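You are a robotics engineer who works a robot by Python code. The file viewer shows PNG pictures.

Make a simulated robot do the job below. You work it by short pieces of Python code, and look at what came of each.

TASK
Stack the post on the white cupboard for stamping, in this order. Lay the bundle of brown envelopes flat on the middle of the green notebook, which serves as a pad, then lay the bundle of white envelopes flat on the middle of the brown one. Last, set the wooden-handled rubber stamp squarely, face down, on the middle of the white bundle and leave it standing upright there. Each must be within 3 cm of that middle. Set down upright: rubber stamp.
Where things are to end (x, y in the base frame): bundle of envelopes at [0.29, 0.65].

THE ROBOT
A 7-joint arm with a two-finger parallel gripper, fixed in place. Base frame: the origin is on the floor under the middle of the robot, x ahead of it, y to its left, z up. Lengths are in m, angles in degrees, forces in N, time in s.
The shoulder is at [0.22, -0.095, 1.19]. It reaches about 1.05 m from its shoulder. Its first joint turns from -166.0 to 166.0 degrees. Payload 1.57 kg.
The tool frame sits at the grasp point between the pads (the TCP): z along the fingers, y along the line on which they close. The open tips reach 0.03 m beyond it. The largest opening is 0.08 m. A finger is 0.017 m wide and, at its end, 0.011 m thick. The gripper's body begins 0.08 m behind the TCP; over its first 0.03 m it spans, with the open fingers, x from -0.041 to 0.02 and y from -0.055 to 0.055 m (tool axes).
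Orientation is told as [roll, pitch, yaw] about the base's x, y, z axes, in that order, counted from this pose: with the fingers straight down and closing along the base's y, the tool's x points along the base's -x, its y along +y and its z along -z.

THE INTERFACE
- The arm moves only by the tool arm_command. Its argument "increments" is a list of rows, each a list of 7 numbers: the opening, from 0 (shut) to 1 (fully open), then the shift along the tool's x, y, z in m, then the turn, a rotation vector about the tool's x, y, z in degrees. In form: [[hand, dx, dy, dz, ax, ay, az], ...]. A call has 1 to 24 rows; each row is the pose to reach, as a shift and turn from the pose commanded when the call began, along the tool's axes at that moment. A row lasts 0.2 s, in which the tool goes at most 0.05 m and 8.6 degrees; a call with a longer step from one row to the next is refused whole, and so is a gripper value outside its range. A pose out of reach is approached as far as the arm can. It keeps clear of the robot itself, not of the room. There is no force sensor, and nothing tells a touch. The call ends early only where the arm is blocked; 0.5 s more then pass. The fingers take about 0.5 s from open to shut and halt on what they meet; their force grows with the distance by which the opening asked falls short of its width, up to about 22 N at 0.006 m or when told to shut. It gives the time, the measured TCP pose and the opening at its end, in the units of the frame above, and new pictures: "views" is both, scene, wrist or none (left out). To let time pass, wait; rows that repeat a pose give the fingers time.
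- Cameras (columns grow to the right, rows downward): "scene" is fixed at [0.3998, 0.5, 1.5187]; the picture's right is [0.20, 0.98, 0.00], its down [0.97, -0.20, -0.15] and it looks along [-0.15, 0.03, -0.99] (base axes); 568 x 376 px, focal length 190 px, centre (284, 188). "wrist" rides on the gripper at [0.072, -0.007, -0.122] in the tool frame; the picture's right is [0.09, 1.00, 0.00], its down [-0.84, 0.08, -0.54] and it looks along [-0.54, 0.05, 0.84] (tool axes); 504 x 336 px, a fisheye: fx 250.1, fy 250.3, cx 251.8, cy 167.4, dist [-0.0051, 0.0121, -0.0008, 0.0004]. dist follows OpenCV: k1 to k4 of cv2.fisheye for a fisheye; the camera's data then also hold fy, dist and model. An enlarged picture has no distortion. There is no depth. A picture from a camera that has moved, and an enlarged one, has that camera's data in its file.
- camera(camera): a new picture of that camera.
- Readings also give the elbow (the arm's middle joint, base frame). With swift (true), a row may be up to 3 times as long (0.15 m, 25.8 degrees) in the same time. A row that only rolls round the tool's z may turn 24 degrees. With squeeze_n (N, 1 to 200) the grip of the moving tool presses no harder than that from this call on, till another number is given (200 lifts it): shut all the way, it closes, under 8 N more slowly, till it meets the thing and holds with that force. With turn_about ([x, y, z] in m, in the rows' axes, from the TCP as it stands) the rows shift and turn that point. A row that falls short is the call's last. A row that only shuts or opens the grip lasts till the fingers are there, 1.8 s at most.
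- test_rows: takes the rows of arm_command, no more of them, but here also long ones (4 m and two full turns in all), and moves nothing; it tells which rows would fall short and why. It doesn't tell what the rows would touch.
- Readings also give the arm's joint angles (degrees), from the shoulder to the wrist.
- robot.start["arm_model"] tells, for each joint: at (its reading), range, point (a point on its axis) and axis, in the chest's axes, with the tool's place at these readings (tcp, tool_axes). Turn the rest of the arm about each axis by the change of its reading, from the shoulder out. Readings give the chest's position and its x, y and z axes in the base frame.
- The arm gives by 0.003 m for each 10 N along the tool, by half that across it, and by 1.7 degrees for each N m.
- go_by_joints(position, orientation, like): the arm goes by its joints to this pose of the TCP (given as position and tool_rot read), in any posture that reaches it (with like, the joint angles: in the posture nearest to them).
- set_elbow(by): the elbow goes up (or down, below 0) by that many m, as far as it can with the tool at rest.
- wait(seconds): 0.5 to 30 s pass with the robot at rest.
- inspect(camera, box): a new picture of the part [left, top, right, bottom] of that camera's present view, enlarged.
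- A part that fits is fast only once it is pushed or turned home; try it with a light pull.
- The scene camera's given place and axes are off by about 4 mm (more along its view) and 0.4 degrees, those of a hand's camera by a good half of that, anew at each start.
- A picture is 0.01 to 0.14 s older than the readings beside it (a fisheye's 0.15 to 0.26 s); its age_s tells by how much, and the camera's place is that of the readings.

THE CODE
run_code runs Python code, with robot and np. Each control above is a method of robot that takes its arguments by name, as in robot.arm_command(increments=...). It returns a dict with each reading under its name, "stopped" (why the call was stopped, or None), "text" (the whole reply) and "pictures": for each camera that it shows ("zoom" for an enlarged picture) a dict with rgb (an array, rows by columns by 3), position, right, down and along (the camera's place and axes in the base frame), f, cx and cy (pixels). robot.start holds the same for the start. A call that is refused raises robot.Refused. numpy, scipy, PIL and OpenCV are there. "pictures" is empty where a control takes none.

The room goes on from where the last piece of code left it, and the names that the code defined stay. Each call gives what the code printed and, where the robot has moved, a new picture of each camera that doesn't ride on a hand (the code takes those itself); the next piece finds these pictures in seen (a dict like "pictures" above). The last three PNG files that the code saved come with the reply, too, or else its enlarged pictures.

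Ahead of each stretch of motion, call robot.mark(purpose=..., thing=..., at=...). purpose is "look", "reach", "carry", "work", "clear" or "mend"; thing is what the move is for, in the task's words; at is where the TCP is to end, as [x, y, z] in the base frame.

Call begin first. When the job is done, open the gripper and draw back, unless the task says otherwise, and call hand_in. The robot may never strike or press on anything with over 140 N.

Request:
begin()

```text
The code runs in /workdir/runs/start0.
time_s: 0.0
position: [0.0283, 0.546, 1.0884]
tool_rot: [0.0, 0.0, 0.1]
finger_gap: 0.0802
joint angles: [-107.0, 42.0, -0.4, 80.3, -18.3, 67.8, 88.0]
elbow: [0.1272, 0.2136, 1.4864]
chest position: [0.2209, 0.0006, 1.1894]
chest axes: [[1.0, 0.0, -0.0005], [0.0, 1.0, -0.0008], [0.0005, 0.0008, 1.0]]
at 0 s; pictures: scene
```

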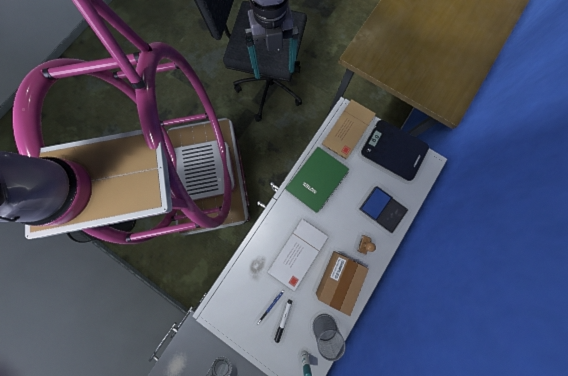

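```python
import numpy as np, cv2
from PIL import Image
print({k:(v if k not in('pictures',) else None) for k,v in robot.start.items()})
for k,p in robot.start['pictures'].items():
    print(k,{a:b for a,b in p.items() if a!='rgb'})
z=robot.inspect(camera='scene',box=[250,80,460,300])
p=z['pictures']['zoom'];print({a:b for a,b in p.items() if a!='rgb'},p['rgb'].shape)
Image.fromarray(p['rgb']).save('z0.png')
w=robot.camera(camera='wrist')
p=w['pictures']['wrist'];print({a:b for a,b in p.items() if a!='rgb'},p['rgb'].shape)
Image.fromarray(p['rgb']).save('w0.png')
```

```text
{'stopped': None, 'text': 'time_s: 0.0\nposition: [0.0283, 0.546, 1.0884]\ntool_rot: [0.0, 0.0, 0.1]\nfinger_gap: 0.0802\njoint angles: [-107.0, 42.0, -0.4, 80.3, -18.3, 67.8, 88.0]\nelbow: [0.1272, 0.2136, 1.4864]\nchest position: [0.2209, 0.0006, 1.1894]\nchest axes: [[1.0, 0.0, -0.0005], [0.0, 1.0, -0.0008], [0.0005, 0.0008, 1.0]]', 'time_s': 0.0, 'position': [0.0283, 0.546, 1.0884], 'tool_rot': [0.0, 0.0, 0.1], 'finger_gap': 0.0802, 'joint angles': [-107.0, 42.0, -0.4, 80.3, -18.3, 67.8, 88.0], 'elbow': [0.1272, 0.2136, 1.4864], 'chest position': [0.2209, 0.0006, 1.1894], 'chest axes': [[1.0, 0.0, -0.0005], [0.0, 1.0, -0.0008], [0.0005, 0.0008, 1.0]], 'pictures': None, 'arm_model': {'at': [-106.99, 41.96, -0.36, 80.31, -18.28, 67.76, 88.0], 'range': [[-164.0, 164.0], [-84.0, 118.0], [-147.0, 147.0], [2.0, 147.0], [-164.0, 164.0], [-164.0, 164.0], [-172.0, 172.0]], 'point': [[-0.0005, -0.0959, -0.1495], [-0.0005, -0.096, 0.0005], [-0.0261, -0.0127, 0.0975], [-0.0941, 0.2106, 0.2967], [-0.1302, 0.3313, 0.2653], [-0.1934, 0.5438, 0.1255], [-0.1933, 0.5438, 0.0555]], 'axis': [[0.0005, 0.0008, -1.0], [-0.9564, -0.2921, -0.0007], [-0.1957, 0.6389, 0.744], [-0.9577, -0.2877, -0.0049], [-0.2409, 0.8108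, -0.5335], [-0.8652, 0.0305, -0.5006], [0.0005, 0.0009, -1.0]], 'slides': [False, False, False, False, False, False, False], 'tcp': [-0.1932, 0.544, -0.0995], 'tool_axes': [[-1.0, -0.0001, -0.0005], [-0.0001, 1.0, 0.0009], [0.0005, 0.0009, -1.0]]}}
scene {'position': array([0.3998, 0.5   , 1.5187]), 'right': array([0.2027, 0.9792, 0.    ]), 'down': array([ 0.9684, -0.2005, -0.1482]), 'along': array([-0.1452,  0.0301, -0.989 ]), 'f': 190.3, 'cx': 284.0, 'cy': 188.0, 'age_s': 0.1}
wrist {'position': array([-0.0454,  0.5378,  1.2103]), 'right': array([-9.210e-02,  9.957e-01, -8.000e-04]), 'down': array([0.8378, 0.0779, 0.5404]), 'along': array([ 0.5381,  0.0491, -0.8414]), 'f': 250.1, 'cx': 251.8, 'cy': 167.4, 'fy': 250.3, 'dist': array([-0.0051,  0.0121, -0.0008,  0.0004]), 'model': 'fisheye', 'age_s': 0.232}
{'position': array([0.3998, 0.5   , 1.5187]), 'right': array([0.2027, 0.9792, 0.    ]), 'down': array([ 0.9684, -0.2005, -0.1482]), 'along': array([-0.1452,  0.0301, -0.989 ]), 'f': 325.3, 'cx': 162.7, 'cy': 184.6, 'age_s': 0.1} (376, 568, 3)
{'position': array([-0.0454,  0.5378,  1.2103]), 'right': array([-9.210e-02,  9.957e-01, -8.000e-04]), 'down': array([0.8378, 0.0779, 0.5404]), 'along': array([ 0.5381,  0.0491, -0.8414]), 'f': 250.1, 'cx': 251.8, 'cy': 167.4, 'fy': 250.3, 'dist': array([-0.0051,  0.0121, -0.0008,  0.0004]), 'model': 'fisheye', 'age_s': 0.232} (336, 504, 3)
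at 0 s; pictures: z0.png, w0.png
```

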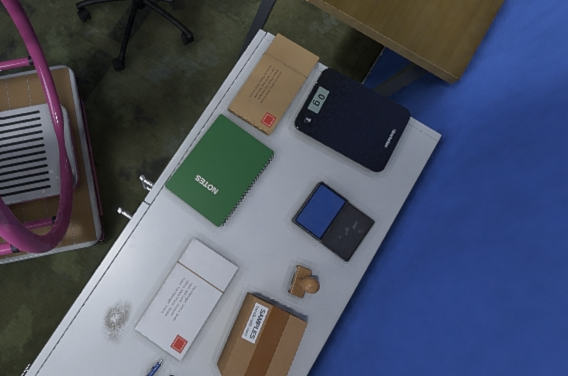

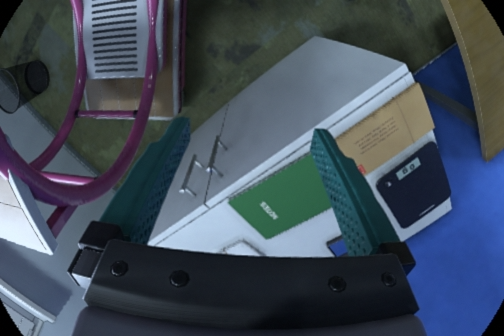

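```python
Z={}
def zoom(name,cam,box):
    z=robot.inspect(camera=cam,box=box)
    p=z['pictures']['zoom'];Z[name]=p
    print(name,{a:b for a,b in p.items() if a!='rgb'},p['rgb'].shape)
    Image.fromarray(p['rgb']).resize((p['rgb'].shape[1]*2,p['rgb'].shape[0]*2),Image.BICUBIC).save(name+'.png')
zoom('s_brown','scene',[305,92,405,162])
zoom('s_note','scene',[268,143,372,215])
zoom('s_white','scene',[245,215,360,295])
```

```text
s_brown {'position': array([0.3998, 0.5   , 1.5187]), 'right': array([0.2027, 0.9792, 0.    ]), 'down': array([ 0.9684, -0.2005, -0.1482]), 'along': array([-0.1452,  0.0301, -0.989 ]), 'f': 1022.4, 'cx': -97.4, 'cy': 515.7, 'age_s': 0.1} (376, 568, 3)
s_note {'position': array([0.3998, 0.5   , 1.5187]), 'right': array([0.2027, 0.9792, 0.    ]), 'down': array([ 0.9684, -0.2005, -0.1482]), 'along': array([-0.1452,  0.0301, -0.989 ]), 'f': 994.0, 'cx': 96.0, 'cy': 235.0, 'age_s': 0.1} (376, 568, 3)
s_white {'position': array([0.3998, 0.5   , 1.5187]), 'right': array([0.2027, 0.9792, 0.    ]), 'down': array([ 0.9684, -0.2005, -0.1482]), 'along': array([-0.1452,  0.0301, -0.989 ]), 'f': 894.6, 'cx': 197.1, 'cy': -126.9, 'age_s': 0.1} (376, 568, 3)
at 0 s; pictures: s_brown.png, s_note.png, s_white.png
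```

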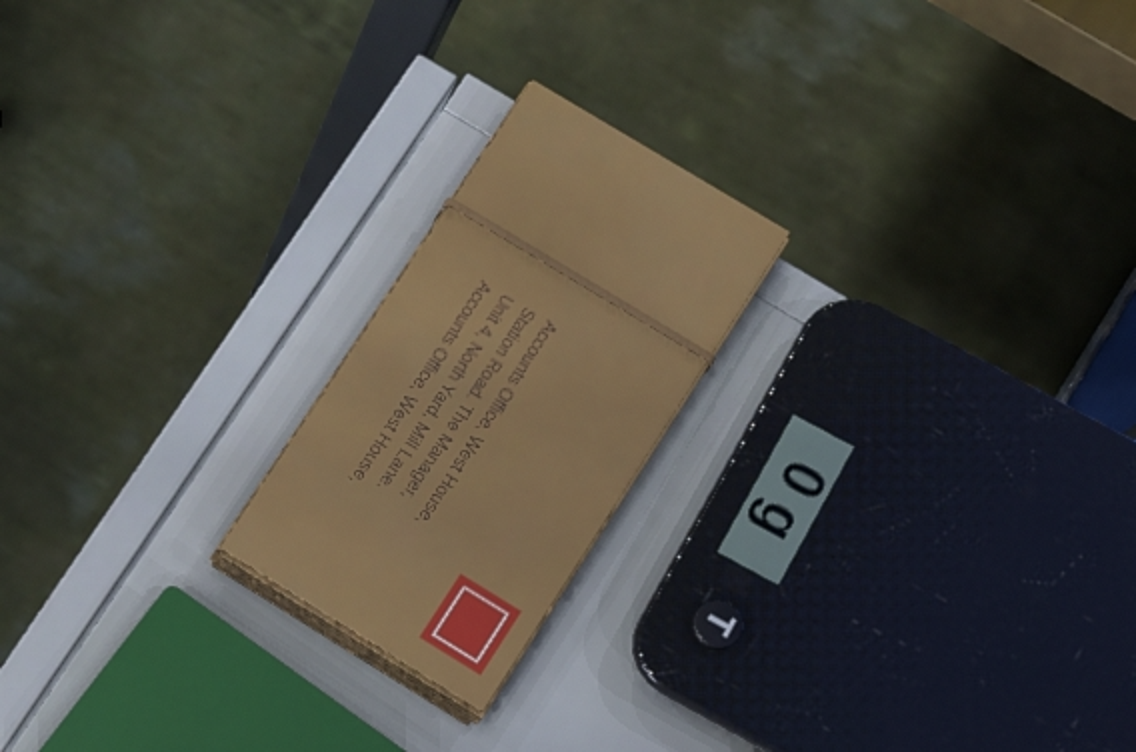

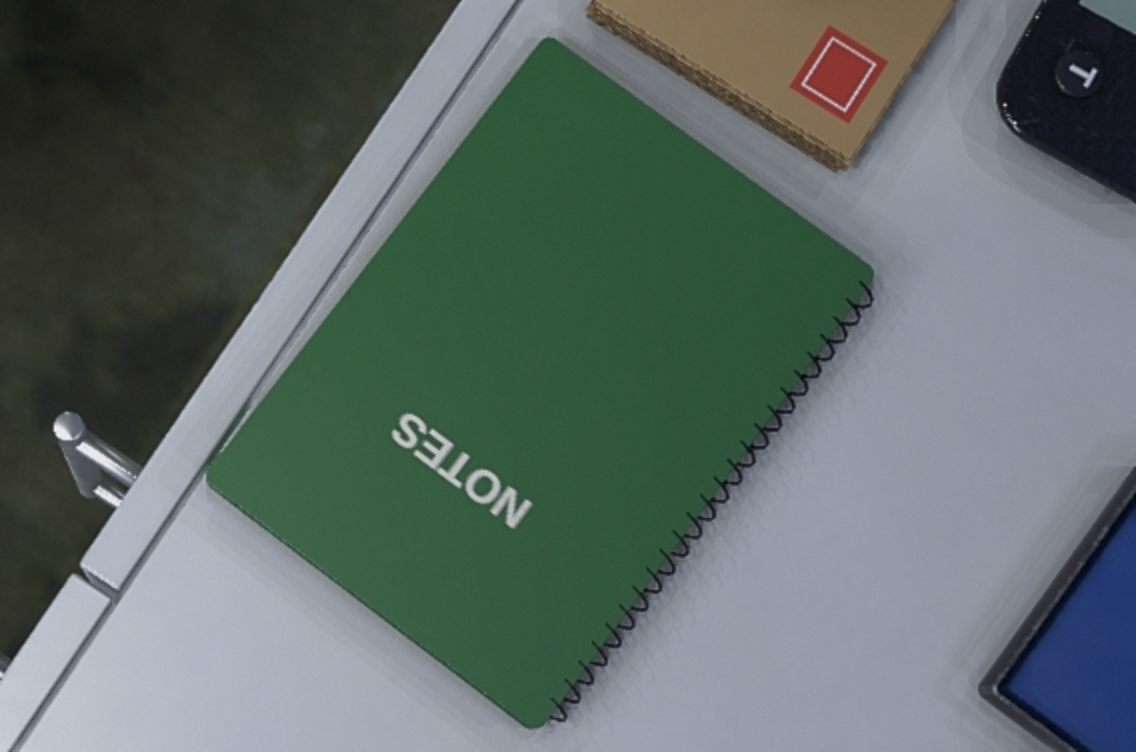

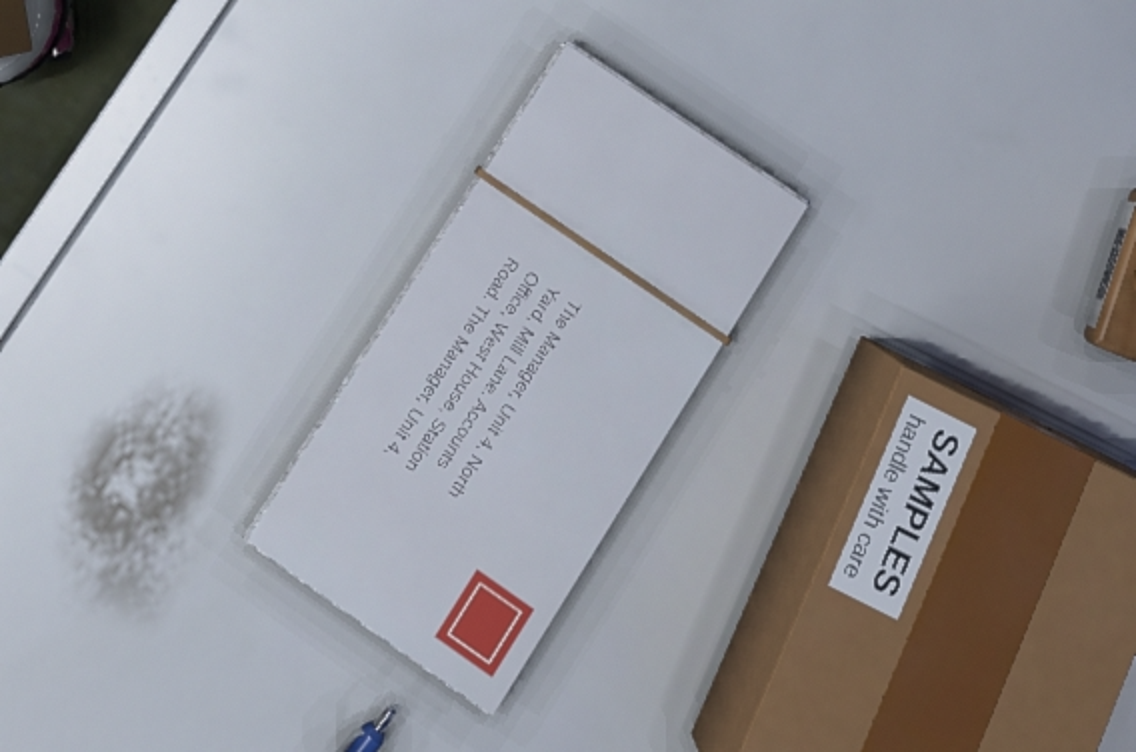

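```python
zoom('s_stamp','scene',[332,222,402,268])
zoom('w_brown','wrist',[320,70,470,190])
zoom('w_note','wrist',[210,140,360,260])
```

```text
s_stamp {'position': array([0.3998, 0.5   , 1.5187]), 'right': array([0.2027, 0.9792, 0.    ]), 'down': array([ 0.9684, -0.2005, -0.1482]), 'along': array([-0.1452,  0.0301, -0.989 ]), 'f': 1544.5, 'cx': -389.5, 'cy': -274.5, 'age_s': 0.1} (376, 568, 3)
w_brown {'position': array([-0.0454,  0.5378,  1.2103]), 'right': array([-9.210e-02,  9.957e-01, -8.000e-04]), 'down': array([0.8378, 0.0779, 0.5404]), 'along': array([ 0.5381,  0.0491, -0.8414]), 'f': 504.7, 'cx': -141.8, 'cy': 364.6, 'age_s': 0.232} (504, 504, 3)
w_note {'position': array([-0.0454,  0.5378,  1.2103]), 'right': array([-9.210e-02,  9.957e-01, -8.000e-04]), 'down': array([0.8378, 0.0779, 0.5404]), 'along': array([ 0.5381,  0.0491, -0.8414]), 'f': 759.1, 'cx': 134.4, 'cy': 138.5, 'age_s': 0.232} (504, 504, 3)
at 0 s; pictures: s_stamp.png, w_brown.png, w_note.png
```

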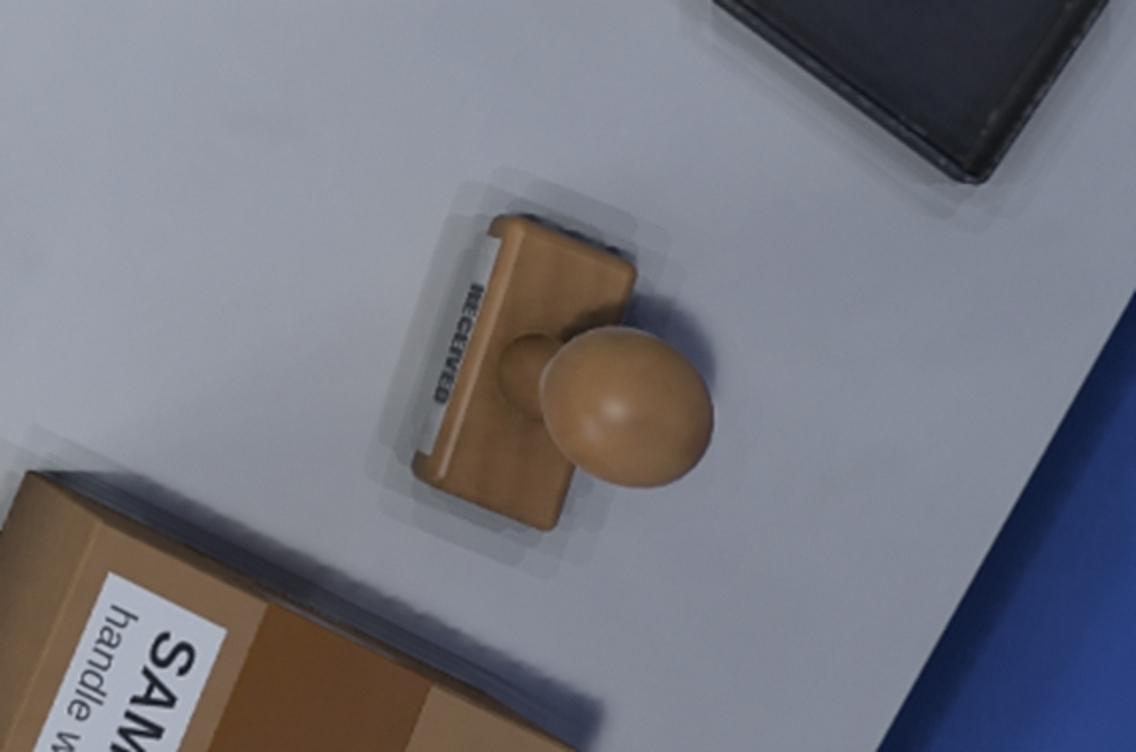

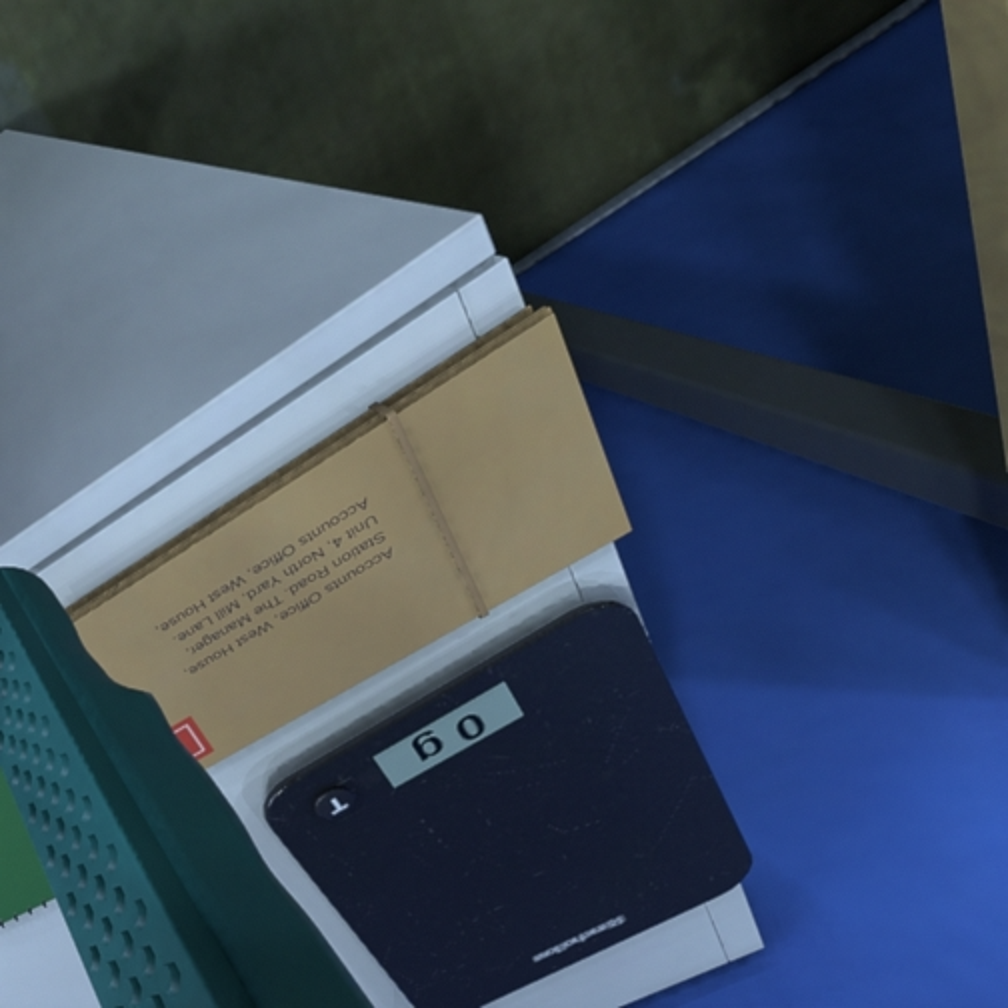

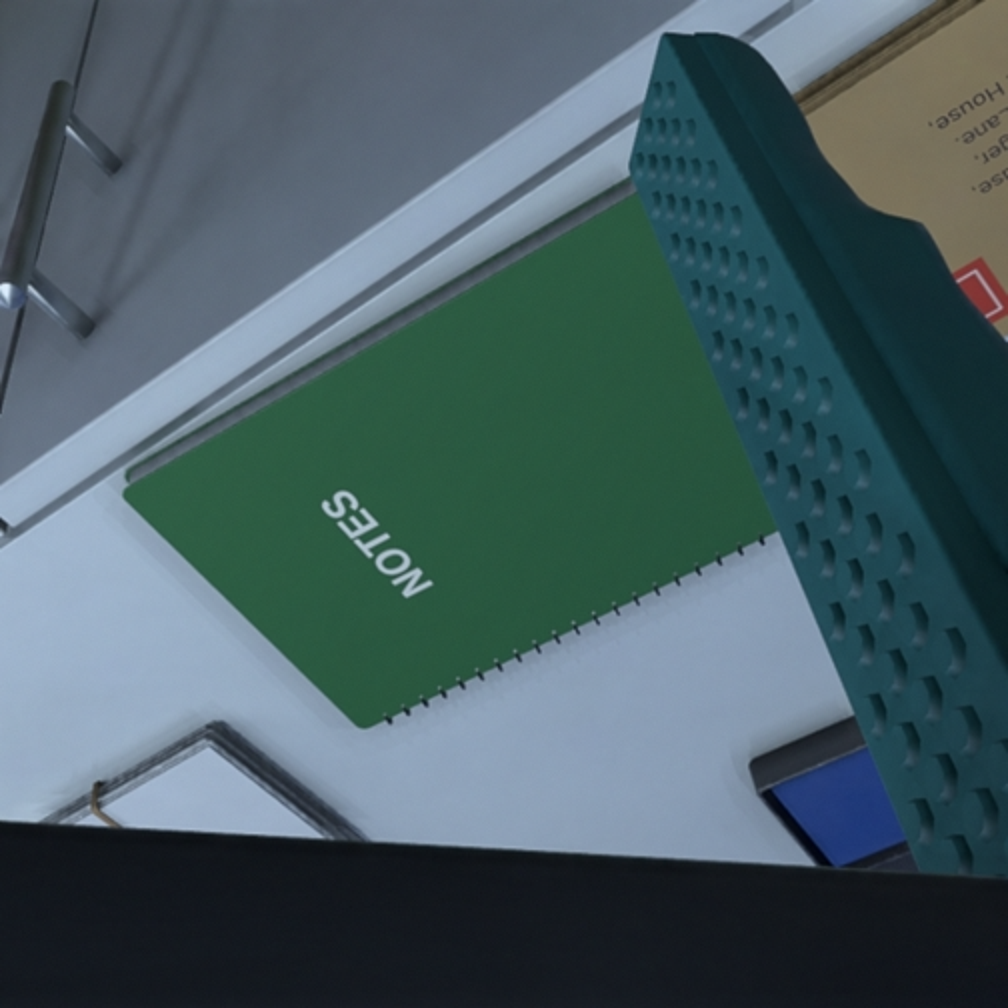

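```python
def ray(p,u,v,s=2.0):
    # u,v in picture shown at scale s
    u=(u+0.5)/s-0.5; v=(v+0.5)/s-0.5
    if p.get('model')=='fisheye':
        K=np.array([[p['f'],0,p['cx']],[0,p['fy'],p['cy']],[0,0,1]])
        xy=cv2.fisheye.undistortPoints(np.array([[[u,v]]],float),K,np.array(p['dist']))[0,0]
    else:
        xy=((u+0.5-p['cx'])/p['f'],(v+0.5-p['cy'])/p['f'])
    d=p['along']+xy[0]*p['right']+xy[1]*p['down']
    return np.array(p['position']),d/np.linalg.norm(d)
def tri(*rs):
    A=np.zeros((3,3));b=np.zeros(3)
    for o,d in rs:
        M=np.eye(3)-np.outer(d,d);A+=M;b+=M@o
    x=np.linalg.solve(A,b)
    return x,[float(np.linalg.norm(np.cross(x-o,d))) for o,d in rs]
def onz(r,z):
    o,d=r;return o+d*(z-o[2])/d[2]
np.set_printoptions(precision=4,suppress=True)
R=lambda n,u,v:ray(Z[n],u,v)
pairs={'brown far corner front':(('s_brown',533,81),('w_brown',550,308)),
'brown far corner back':(('s_brown',789,232),('w_brown',632,530)),
'brown band front':(('s_brown',452,204),('w_brown',390,412)),
'brown band back':(('s_brown',711,360),('w_brown',484,614)),
'door corner':(('s_brown',419,55),('w_brown',481,213)),
'door corner2':(('s_brown',457,76),('w_brown',496,253)),
'top corner':(('s_brown',467,73),('w_brown',506,257)),
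'top seam':(('s_brown',445,110),('w_brown',458,289)),
'T':(('s_brown',718,623),('w_brown',336,803)),
'lcd1':(('s_brown',793,415),('w_brown',506,682)),
'lcd2':(('s_brown',779,584),('w_brown',393,787)),
'note c1':(('s_note',204,480),('w_note',121,492)),
'note c2':(('s_note',538,733),('w_note',364,732)),
'white c':(('s_white',568,42),('w_note',209,741)),
'white band':(('s_white',479,171),('w_note',95,803)),
}
for k,(a,b) in pairs.items():
    print(k,*tri(R(*a),R(*b)))
```

```text
brown far corner front [-0.0035  0.8621  0.8043] [0.004133030296141844, 0.004133030296142153]
brown far corner back [0.0768 0.9389 0.8085] [0.0030433738391097043, 0.003043373839109943]
brown band front [0.0394 0.8186 0.8059] [0.004325530636610407, 0.004325530636610638]
brown band back [0.12   0.8963 0.809 ] [0.0032632825630033403, 0.0032632825630031677]
door corner [-0.0313  0.8291  0.7905] [0.0038030538286292328, 0.0038030538286290736]
door corner2 [-0.0189  0.8406  0.7919] [0.0038251842834581356, 0.0038251842834582006]
top corner [-0.0181  0.8437  0.794 ] [0.0038752158186632097, 0.0038752158186632565]
top seam [-0.0055  0.8319  0.7929] [0.0039661748136136255, 0.003966174813613739]
T [0.2201 0.8671 0.8185] [0.00299953371569279, 0.002999533715692885]
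lcd1 [0.1489 0.9167 0.8157] [0.0026997681699215174, 0.002699768169921262]
lcd2 [0.2101 0.8933 0.8159] [0.0034939576291251264, 0.003493957629124917]
note c1 [0.3006 0.522  0.8134] [0.0031137215211136647, 0.0031137215211135424]
note c2 [0.4128 0.6193 0.8135] [0.0024567668396586915, 0.002456766839658904]
white c [0.424  0.561  0.8131] [0.003218851124011404, 0.0032188511240114443]
white band [0.4648 0.5175 0.8129] [0.0025503274288494688, 0.00255032742884961]
at 0 s; pictures: none, as the robot has not moved
```

```python
def show(n,pts,z):
    P=np.array([onz(R(n,*p),z) for p in pts]);print(n,z);print(P)
    if len(P)==4:
        print(' sides',[round(float(np.linalg.norm(P[i]-P[(i+1)%4])),4) for i in range(4)],'ctr',P.mean(0),'ang',[round(float(np.degrees(np.arctan2(*(P[(i+1)%4]-P[i])[[1,0]]))),1) for i in range(4)])
    return P
B=show('s_brown',[(533,81),(789,232),(483,711),(215,548)],0.81)
N=show('s_note',[(549,32),(879,268),(538,734),(202,481)],0.81)
W=show('s_white',[(568,42),(808,204),(493,714),(247,541)],0.81)
show('s_brown',[(419,55),(467,73),(783,259),(846,298),(0,668)],0.797)
S=show('s_stamp',[(516,215),(640,265),(553,534),(428,482)],0.82)
zoom('s_all','scene',[130,80,470,376])
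zoom('s_grip','scene',[225,0,325,90])
zoom('s_left','scene',[0,20,300,300])
```

```text
s_brown 0.81
[[-0.0029  0.8635  0.81  ]
 [ 0.0756  0.9413  0.81  ]
 [ 0.2314  0.7835  0.81  ]
 [ 0.1523  0.7035  0.81  ]]
 sides [0.1105, 0.2218, 0.1125, 0.2229] ctr [0.1141 0.8229 0.81  ] ang [44.7, -45.4, -134.7, 134.1]
s_note 0.81
[[0.1613 0.6855 0.81  ]
 [0.2737 0.7831 0.81  ]
 [0.4131 0.6223 0.81  ]
 [0.3006 0.5244 0.81  ]]
 sides [0.1489, 0.2128, 0.1491, 0.213] ctr [0.2872 0.6538 0.81  ] ang [41.0, -49.1, -139.0, 130.9]
s_white 0.81
[[0.4242 0.5645 0.81  ]
 [0.5032 0.6418 0.81  ]
 [0.6584 0.484  0.81  ]
 [0.5803 0.4064 0.81  ]]
 sides [0.1105, 0.2213, 0.1101, 0.2222] ctr [0.5415 0.5242 0.81  ] ang [44.4, -45.5, -135.2, 134.6]
s_brown 0.797
[[-0.0297  0.8301  0.797 ]
 [-0.0187  0.8462  0.797 ]
 [ 0.0797  0.9442  0.797 ]
 [ 0.0998  0.9632  0.797 ]
 [ 0.1766  0.6194  0.797 ]]
s_stamp 0.82
[[0.5221 0.7665 0.82  ]
 [0.538  0.7903 0.82  ]
 [0.589  0.7565 0.82  ]
 [0.573  0.7327 0.82  ]]
 sides [0.0287, 0.0612, 0.0287, 0.0611] ctr [0.5555 0.7615 0.82  ] ang [56.4, -33.5, -124.0, 146.5]
s_all {'position': array([0.3998, 0.5   , 1.5187]), 'right': array([0.2027, 0.9792, 0.    ]), 'down': array([ 0.9684, -0.2005, -0.1482]), 'along': array([-0.1452,  0.0301, -0.989 ]), 'f': 241.8, 'cx': 263.7, 'cy': 137.2, 'age_s': 0.1} (376, 568, 3)
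s_grip {'position': array([0.3998, 0.5   , 1.5187]), 'right': array([0.2027, 0.9792, 0.    ]), 'down': array([ 0.9684, -0.2005, -0.1482]), 'along': array([-0.1452,  0.0301, -0.989 ]), 'f': 795.2, 'cx': 321.6, 'cy': 785.4, 'age_s': 0.1} (376, 568, 3)
s_left {'position': array([0.3998, 0.5   , 1.5187]), 'right': array([0.2027, 0.9792, 0.    ]), 'down': array([ 0.9684, -0.2005, -0.1482]), 'along': array([-0.1452,  0.0301, -0.989 ]), 'f': 255.6, 'cx': 381.4, 'cy': 225.6, 'age_s': 0.1} (376, 568, 3)
at 0 s; pictures: s_all.png, s_grip.png, s_left.png
```

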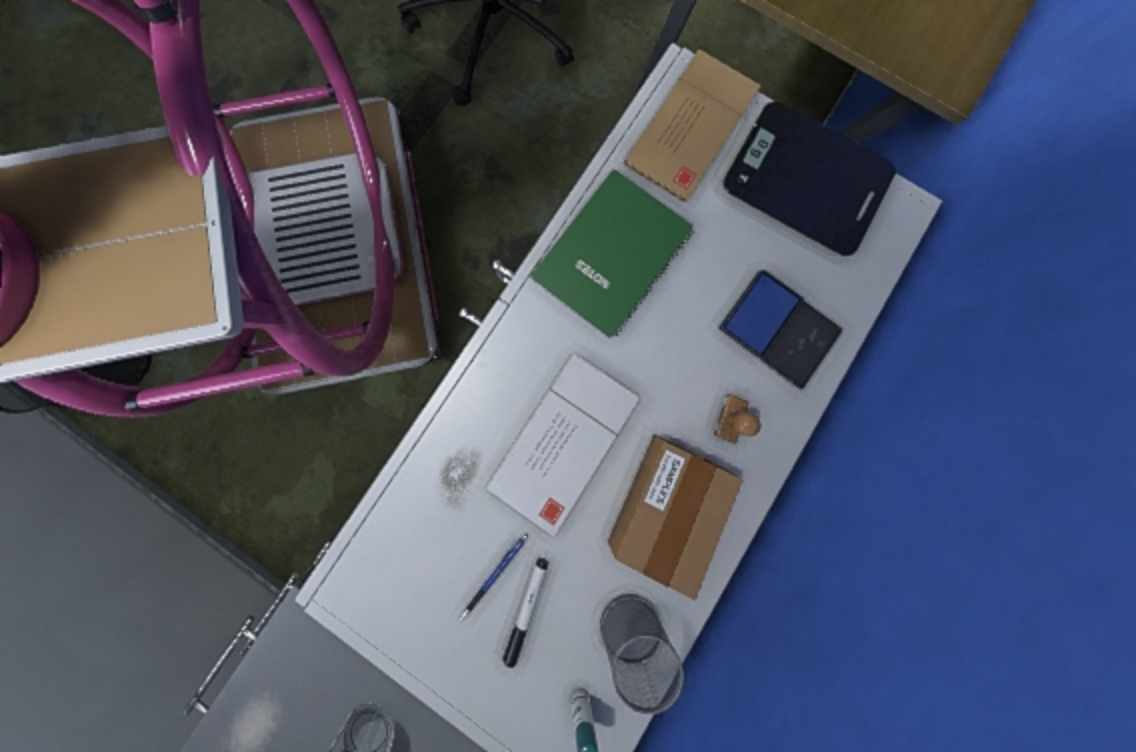

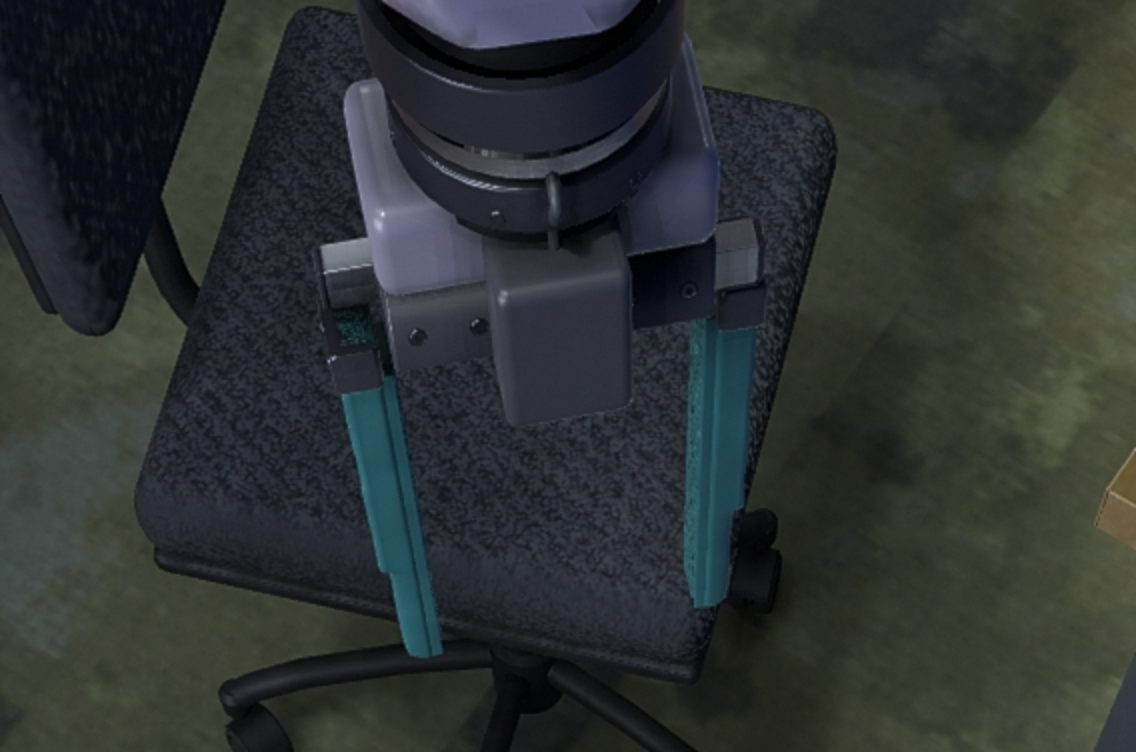

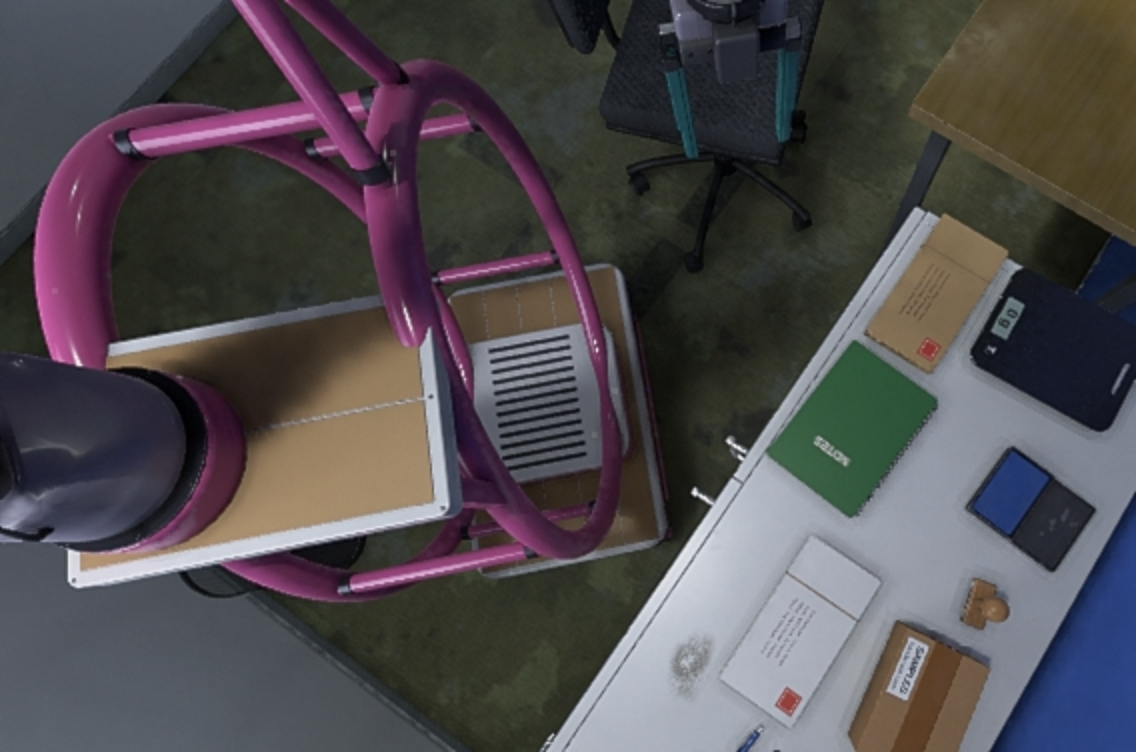

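```python
from scipy.spatial.transform import Rotation as Rot, Slerp
R0=np.diag([-1.,1,-1])
def rpy2R(r): return Rot.from_euler('xyz',r,degrees=True).as_matrix()@R0
def R2rpy(M): return Rot.from_matrix(M@R0.T).as_euler('xyz',degrees=True)
TH=np.radians(44.5)
eb=np.array([np.cos(TH),np.sin(TH),0]); ea=np.array([np.sin(TH),-np.cos(TH),0]); ez=np.array([0,0,1.])
def abz(p): p=np.asarray(p); return np.stack([p@ea,p@eb,p@ez],-1)
def P(a,b,z): return a*ea+b*eb+z*ez
def Rz(d): return Rot.from_euler('z',d,degrees=True).as_matrix()
def Rdown(yaw=0,tilt=0):
    # fingers down, closing along a, camera on the front side; tilt>0: fingers lean toward +b
    M=np.column_stack([-eb,-ea,-ez])
    return Rz(yaw)@Rot.from_rotvec(ea*np.radians(tilt)).as_matrix()@M
def Rside(yaw=0,pitch=0,s=-1):
    # fingers along +b, tool x = s*a, pitch>0: fingers point down
    x=s*ea; z=eb; M=np.column_stack([x,np.cross(z,x),z])
    return Rz(yaw)@Rot.from_rotvec(-ea*np.radians(pitch)).as_matrix()@M
cur={'p':np.array(robot.start['position']),'R':rpy2R(robot.start['tool_rot']),'g':1.0}
def row(p,M,g,base=None):
    base=base or cur
    d=base['R'].T@(np.asarray(p)-base['p']); rv=Rot.from_matrix(base['R'].T@M).as_rotvec(degrees=True)
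    return [float(g)]+[float(x) for x in d]+[float(x) for x in rv]
def test(wps):
    r=robot.test_rows(increments=[row(*w) for w in wps]);return r['text']
print(Rdown(0,20)[:,2],Rside(0,20)[:,2],np.linalg.det(Rdown()),np.linalg.det(Rside()))
print('B',abz(B));print('N',abz(N));print('W',abz(W));print('S',abz(S))
for n,pts,z in [('s_brown',[(419,55),(457,76),(467,73),(783,259),(846,298),(0,668)],0.795),('s_brown',[(808,322),(720,480),(637,630)],0.797),('s_brown',[(808,322),(720,480),(637,630)],0.81),
 ('s_note',[(81,566),(118,593),(460,0),(520,0),(0,690)],0.795),('s_white',[(862,337),(692,735),(396,708),(0,262),(0,352)],0.797),('s_all',[(296,600),(941,201),(672,43)],0.795)]:
    print(n,z,abz(np.array([onz(R(n,*p),z) for p in pts])))
for s in(-1,1):
  for yaw in (0,10,20,30):
    print('brown',s,yaw,test([(P(-0.5,0.73,0.9),Rdown(),1),(P(-0.5,0.73,0.83),Rdown(),1),(P(-0.5,0.65,0.83),Rdown(),1),(P(-0.5,0.6,0.88),Rdown(),1),(P(-0.5,0.47,0.83),Rside(yaw,10,s),.5),(P(-0.5,0.48,0.803),Rside(yaw,0,s),.5),(P(-0.5,0.53,0.803),Rside(yaw,0,s),.5)]))
```

```text
[ 0.2439  0.2397 -0.9397] [ 0.6702  0.6586 -0.342 ] 1.0 1.0
B [[-0.618   0.6032  0.81  ]
 [-0.6184  0.7137  0.81  ]
 [-0.3966  0.7142  0.81  ]
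 [-0.3951  0.6017  0.81  ]]
N [[-0.3759  0.5955  0.81  ]
 [-0.3667  0.7441  0.81  ]
 [-0.1543  0.7309  0.81  ]
 [-0.1633  0.582   0.81  ]]
W [[-0.1053  0.6983  0.81  ]
 [-0.1051  0.8087  0.81  ]
 [ 0.1162  0.8089  0.81  ]
 [ 0.1169  0.6987  0.81  ]]
S [[-0.1808  0.9096  0.82  ]
 [-0.1866  0.9377  0.82  ]
 [-0.1267  0.9504  0.82  ]
 [-0.121   0.9223  0.82  ]]
s_brown 0.795 [[-0.6143  0.5604  0.795 ]
 [-0.615   0.5771  0.795 ]
 [-0.6182  0.5797  0.795 ]
 [-0.619   0.7189  0.795 ]
 [-0.6185  0.7466  0.795 ]
 [-0.3186  0.5599  0.795 ]]
s_brown 0.797 [[-0.6007  0.7391  0.797 ]
 [-0.5278  0.743   0.797 ]
 [-0.4604  0.7468  0.797 ]]
s_brown 0.81 [[-0.5912  0.7373  0.81  ]
 [-0.5197  0.7411  0.81  ]
 [-0.4535  0.7448  0.81  ]]
s_note 0.795 [[-0.1145  0.5616  0.795 ]
 [-0.1138  0.5783  0.795 ]
 [-0.3741  0.5596  0.795 ]
 [-0.3869  0.5786  0.795 ]
 [-0.0609  0.5626  0.795 ]]
s_white 0.797 [[-0.0745  0.8559  0.797 ]
 [ 0.0842  0.8784  0.797 ]
 [ 0.1384  0.7805  0.797 ]
 [ 0.0889  0.5611  0.797 ]
 [ 0.1164  0.5808  0.797 ]]
s_all 0.795 [[ 0.3865  0.5637  0.795 ]
 [-0.6181  1.0444  0.795 ]
 [-0.6143  0.5601  0.795 ]]
brown -1 0 would fall short: row 1, 2, 3, 4, 5, 6, 7 (row 1: the arm is stretched; short by 0.181 m and 20.0 degrees; no clear posture reaches the last pose from here; it does with the tool turned by [-15.0, 15.0, 21.0] degrees about the base axes)
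brown -1 10 would fall short: row 1, 2, 3, 4, 5, 6, 7 (row 1: the arm is stretched; short by 0.181 m and 20.0 degrees; no clear posture reaches the last pose from here; it does with the tool turned by [-9.0, 6.0, 11.0] degrees about the base axes)
brown -1 20 would fall short: row 1, 2, 3, 4, 5 (row 1: the arm is stretched; short by 0.181 m and 20.0 degrees; another posture of the arm reaches the last pose)
brown -1 30 would fall short: row 1, 2, 3, 4, 5 (row 1: the arm is stretched; short by 0.181 m and 20.0 degrees; another posture of the arm reaches the last pose)
brown 1 0 would fall short: row 1, 2, 3, 4, 5, 6, 7 (row 1: the arm is stretched; short by 0.181 m and 20.0 degrees; no clear posture reaches the last pose from here; it does with the tool turned by [-15.0, 15.0, 21.0] degrees about the base axes)
brown 1 10 would fall short: row 1, 2, 3, 4, 5, 6, 7 (row 1: the arm is stretched; short by 0.181 m and 20.0 degrees; no clear posture reaches the last pose from here; it does with the tool turned by [-9.0, 6.0, 11.0] degrees about the base axes)
brown 1 20 would fall short: row 1, 2, 3, 4, 5 (row 1: the arm is stretched; short by 0.181 m and 20.0 degrees; another posture of the arm reaches the last pose)
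brown 1 30 would fall short: row 1, 2, 3, 4, 5 (row 1: the arm is stretched; short by 0.181 m and 20.0 degrees; another posture of the arm reaches the last pose)
at 0 s; pictures: scene
```

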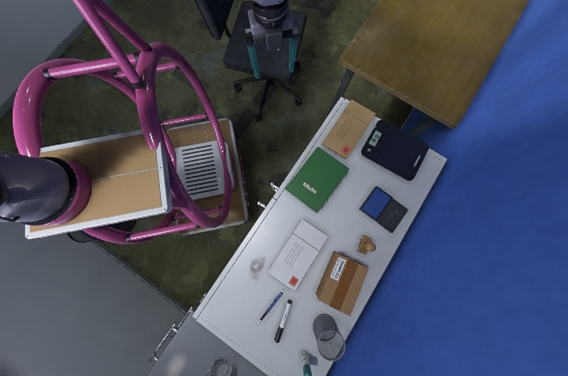

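```python
def Rt(yaw,pitch,roll):
    # yaw from +b (deg, ccw), pitch below horizontal, roll about tool z; roll 0: camera on top, y horizontal
    z=eb;x=ez;M=np.column_stack([x,np.cross(z,x),z])
    return Rz(yaw)@Rot.from_rotvec(-ea*np.radians(pitch)).as_matrix()@M@Rz(roll)
def tipP(a,b,z,M): return P(a,b,z)-0.03*M[:,2]
print(Rt(0,0,90)[:,0]@ea, Rt(0,0,-90)[:,0]@ea)
print('start rel', Rot.from_matrix(Rt(45,90,0).T@cur['R']).as_rotvec(degrees=True))
for roll in (0,-90,90,180,-45):
  for pit in (45,55):
    M=Rt(45,pit,roll)
    print('drag',roll,pit,test([(tipP(-0.505,0.66,0.86,M),M,0),(tipP(-0.505,0.66,0.81,M),M,0),(tipP(-0.505,0.59,0.81,M),M,0)]))
for roll in (-90,90):
  for yaw in (15,20,25,30):
    M=Rt(45,50,0);M2=Rt(yaw,0,roll)
    g=tipP(-0.505,0.555,0.803,M2)
    print('pinch',roll,yaw,test([(tipP(-0.505,0.66,0.86,M),M,0),(tipP(-0.505,0.66,0.81,M),M,0),(tipP(-0.505,0.59,0.81,M),M,0),(tipP(-0.505,0.57,0.84,M),M,0),(g-0.04*M2[:,2],M2,.5),(g,M2,.5),(g+0.05*ez,M2,0),(tipP(-0.26,0.585,0.85,M2),M2,0),(tipP(-0.26,0.585,0.815,M2),M2,0)]))
zoom('w_fl','wrist',[110,100,230,250])
zoom('w_fr','wrist',[290,110,410,260])
zoom('s_f','scene',[240,30,310,86])
```

```text
1.0 -1.0
start rel [  0.   -0.  -90.6]
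drag 0 45 every row is in reach
drag 0 55 every row is in reach
drag -90 45 every row is in reach
drag -90 55 every row is in reach
drag 90 45 every row is in reach
drag 90 55 every row is in reach
drag 180 45 every row is in reach
drag 180 55 every row is in reach
drag -45 45 every row is in reach
drag -45 55 every row is in reach
pinch -90 15 would fall short: row 5, 6, 7, 8, 9 (row 5: the arm would meet the robot's body; short by 0.073 m and 79.0 degrees; another posture of the arm reaches the last pose)
pinch -90 20 would fall short: row 5, 6, 7, 8, 9 (row 5: the arm would meet the robot's body; short by 0.071 m and 79.0 degrees; another posture of the arm reaches the last pose)
pinch -90 25 would fall short: row 5, 6, 7, 8, 9 (row 5: the arm would meet the robot's body; short by 0.068 m and 76.0 degrees; another posture of the arm reaches the last pose)
pinch -90 30 would fall short: row 5 (row 5: the arm would meet the robot's body; short by 0.055 m and 63.0 degrees; another posture of the arm reaches the last pose)
pinch 90 15 would fall short: row 5, 6, 7, 8 (row 5: the arm is stretched; short by 0.064 m and 175.0 degrees; another posture of the arm reaches the last pose)
pinch 90 20 would fall short: row 5, 6, 7, 8 (row 5: the arm is stretched; short by 0.061 m and 175.0 degrees; another posture of the arm reaches the last pose)
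pinch 90 25 would fall short: row 5, 6, 7, 8 (row 5: the arm is stretched; short by 0.059 m and 171.0 degrees; another posture of the arm reaches the last pose)
pinch 90 30 would fall short: row 5, 6, 7 (row 5: the arm is stretched; short by 0.056 m and 168.0 degrees; another posture of the arm reaches the last pose)
w_fl {'position': array([-0.0454,  0.5378,  1.2103]), 'right': array([-0.0921,  0.9957, -0.0008]), 'down': array([0.8378, 0.0779, 0.5404]), 'along': array([ 0.5381,  0.0491, -0.8414]), 'f': 721.5, 'cx': 523.5, 'cy': 224.5, 'age_s': 0.232} (504, 504, 3)
w_fr {'position': array([-0.0454,  0.5378,  1.2103]), 'right': array([-0.0921,  0.9957, -0.0008]), 'down': array([0.8378, 0.0779, 0.5404]), 'along': array([ 0.5381,  0.0491, -0.8414]), 'f': 694.4, 'cx': -71.3, 'cy': 188.4, 'age_s': 0.232} (504, 504, 3)
s_f {'position': array([0.3998, 0.5   , 1.5187]), 'right': array([0.2027, 0.9792, 0.    ]), 'down': array([ 0.9684, -0.2005, -0.1482]), 'along': array([-0.1452,  0.0301, -0.989 ]), 'f': 1278.0, 'cx': 344.4, 'cy': 1060.9, 'age_s': 0.1} (376, 568, 3)
at 0 s; pictures: scene, w_fl.png, w_fr.png, s_f.png
```

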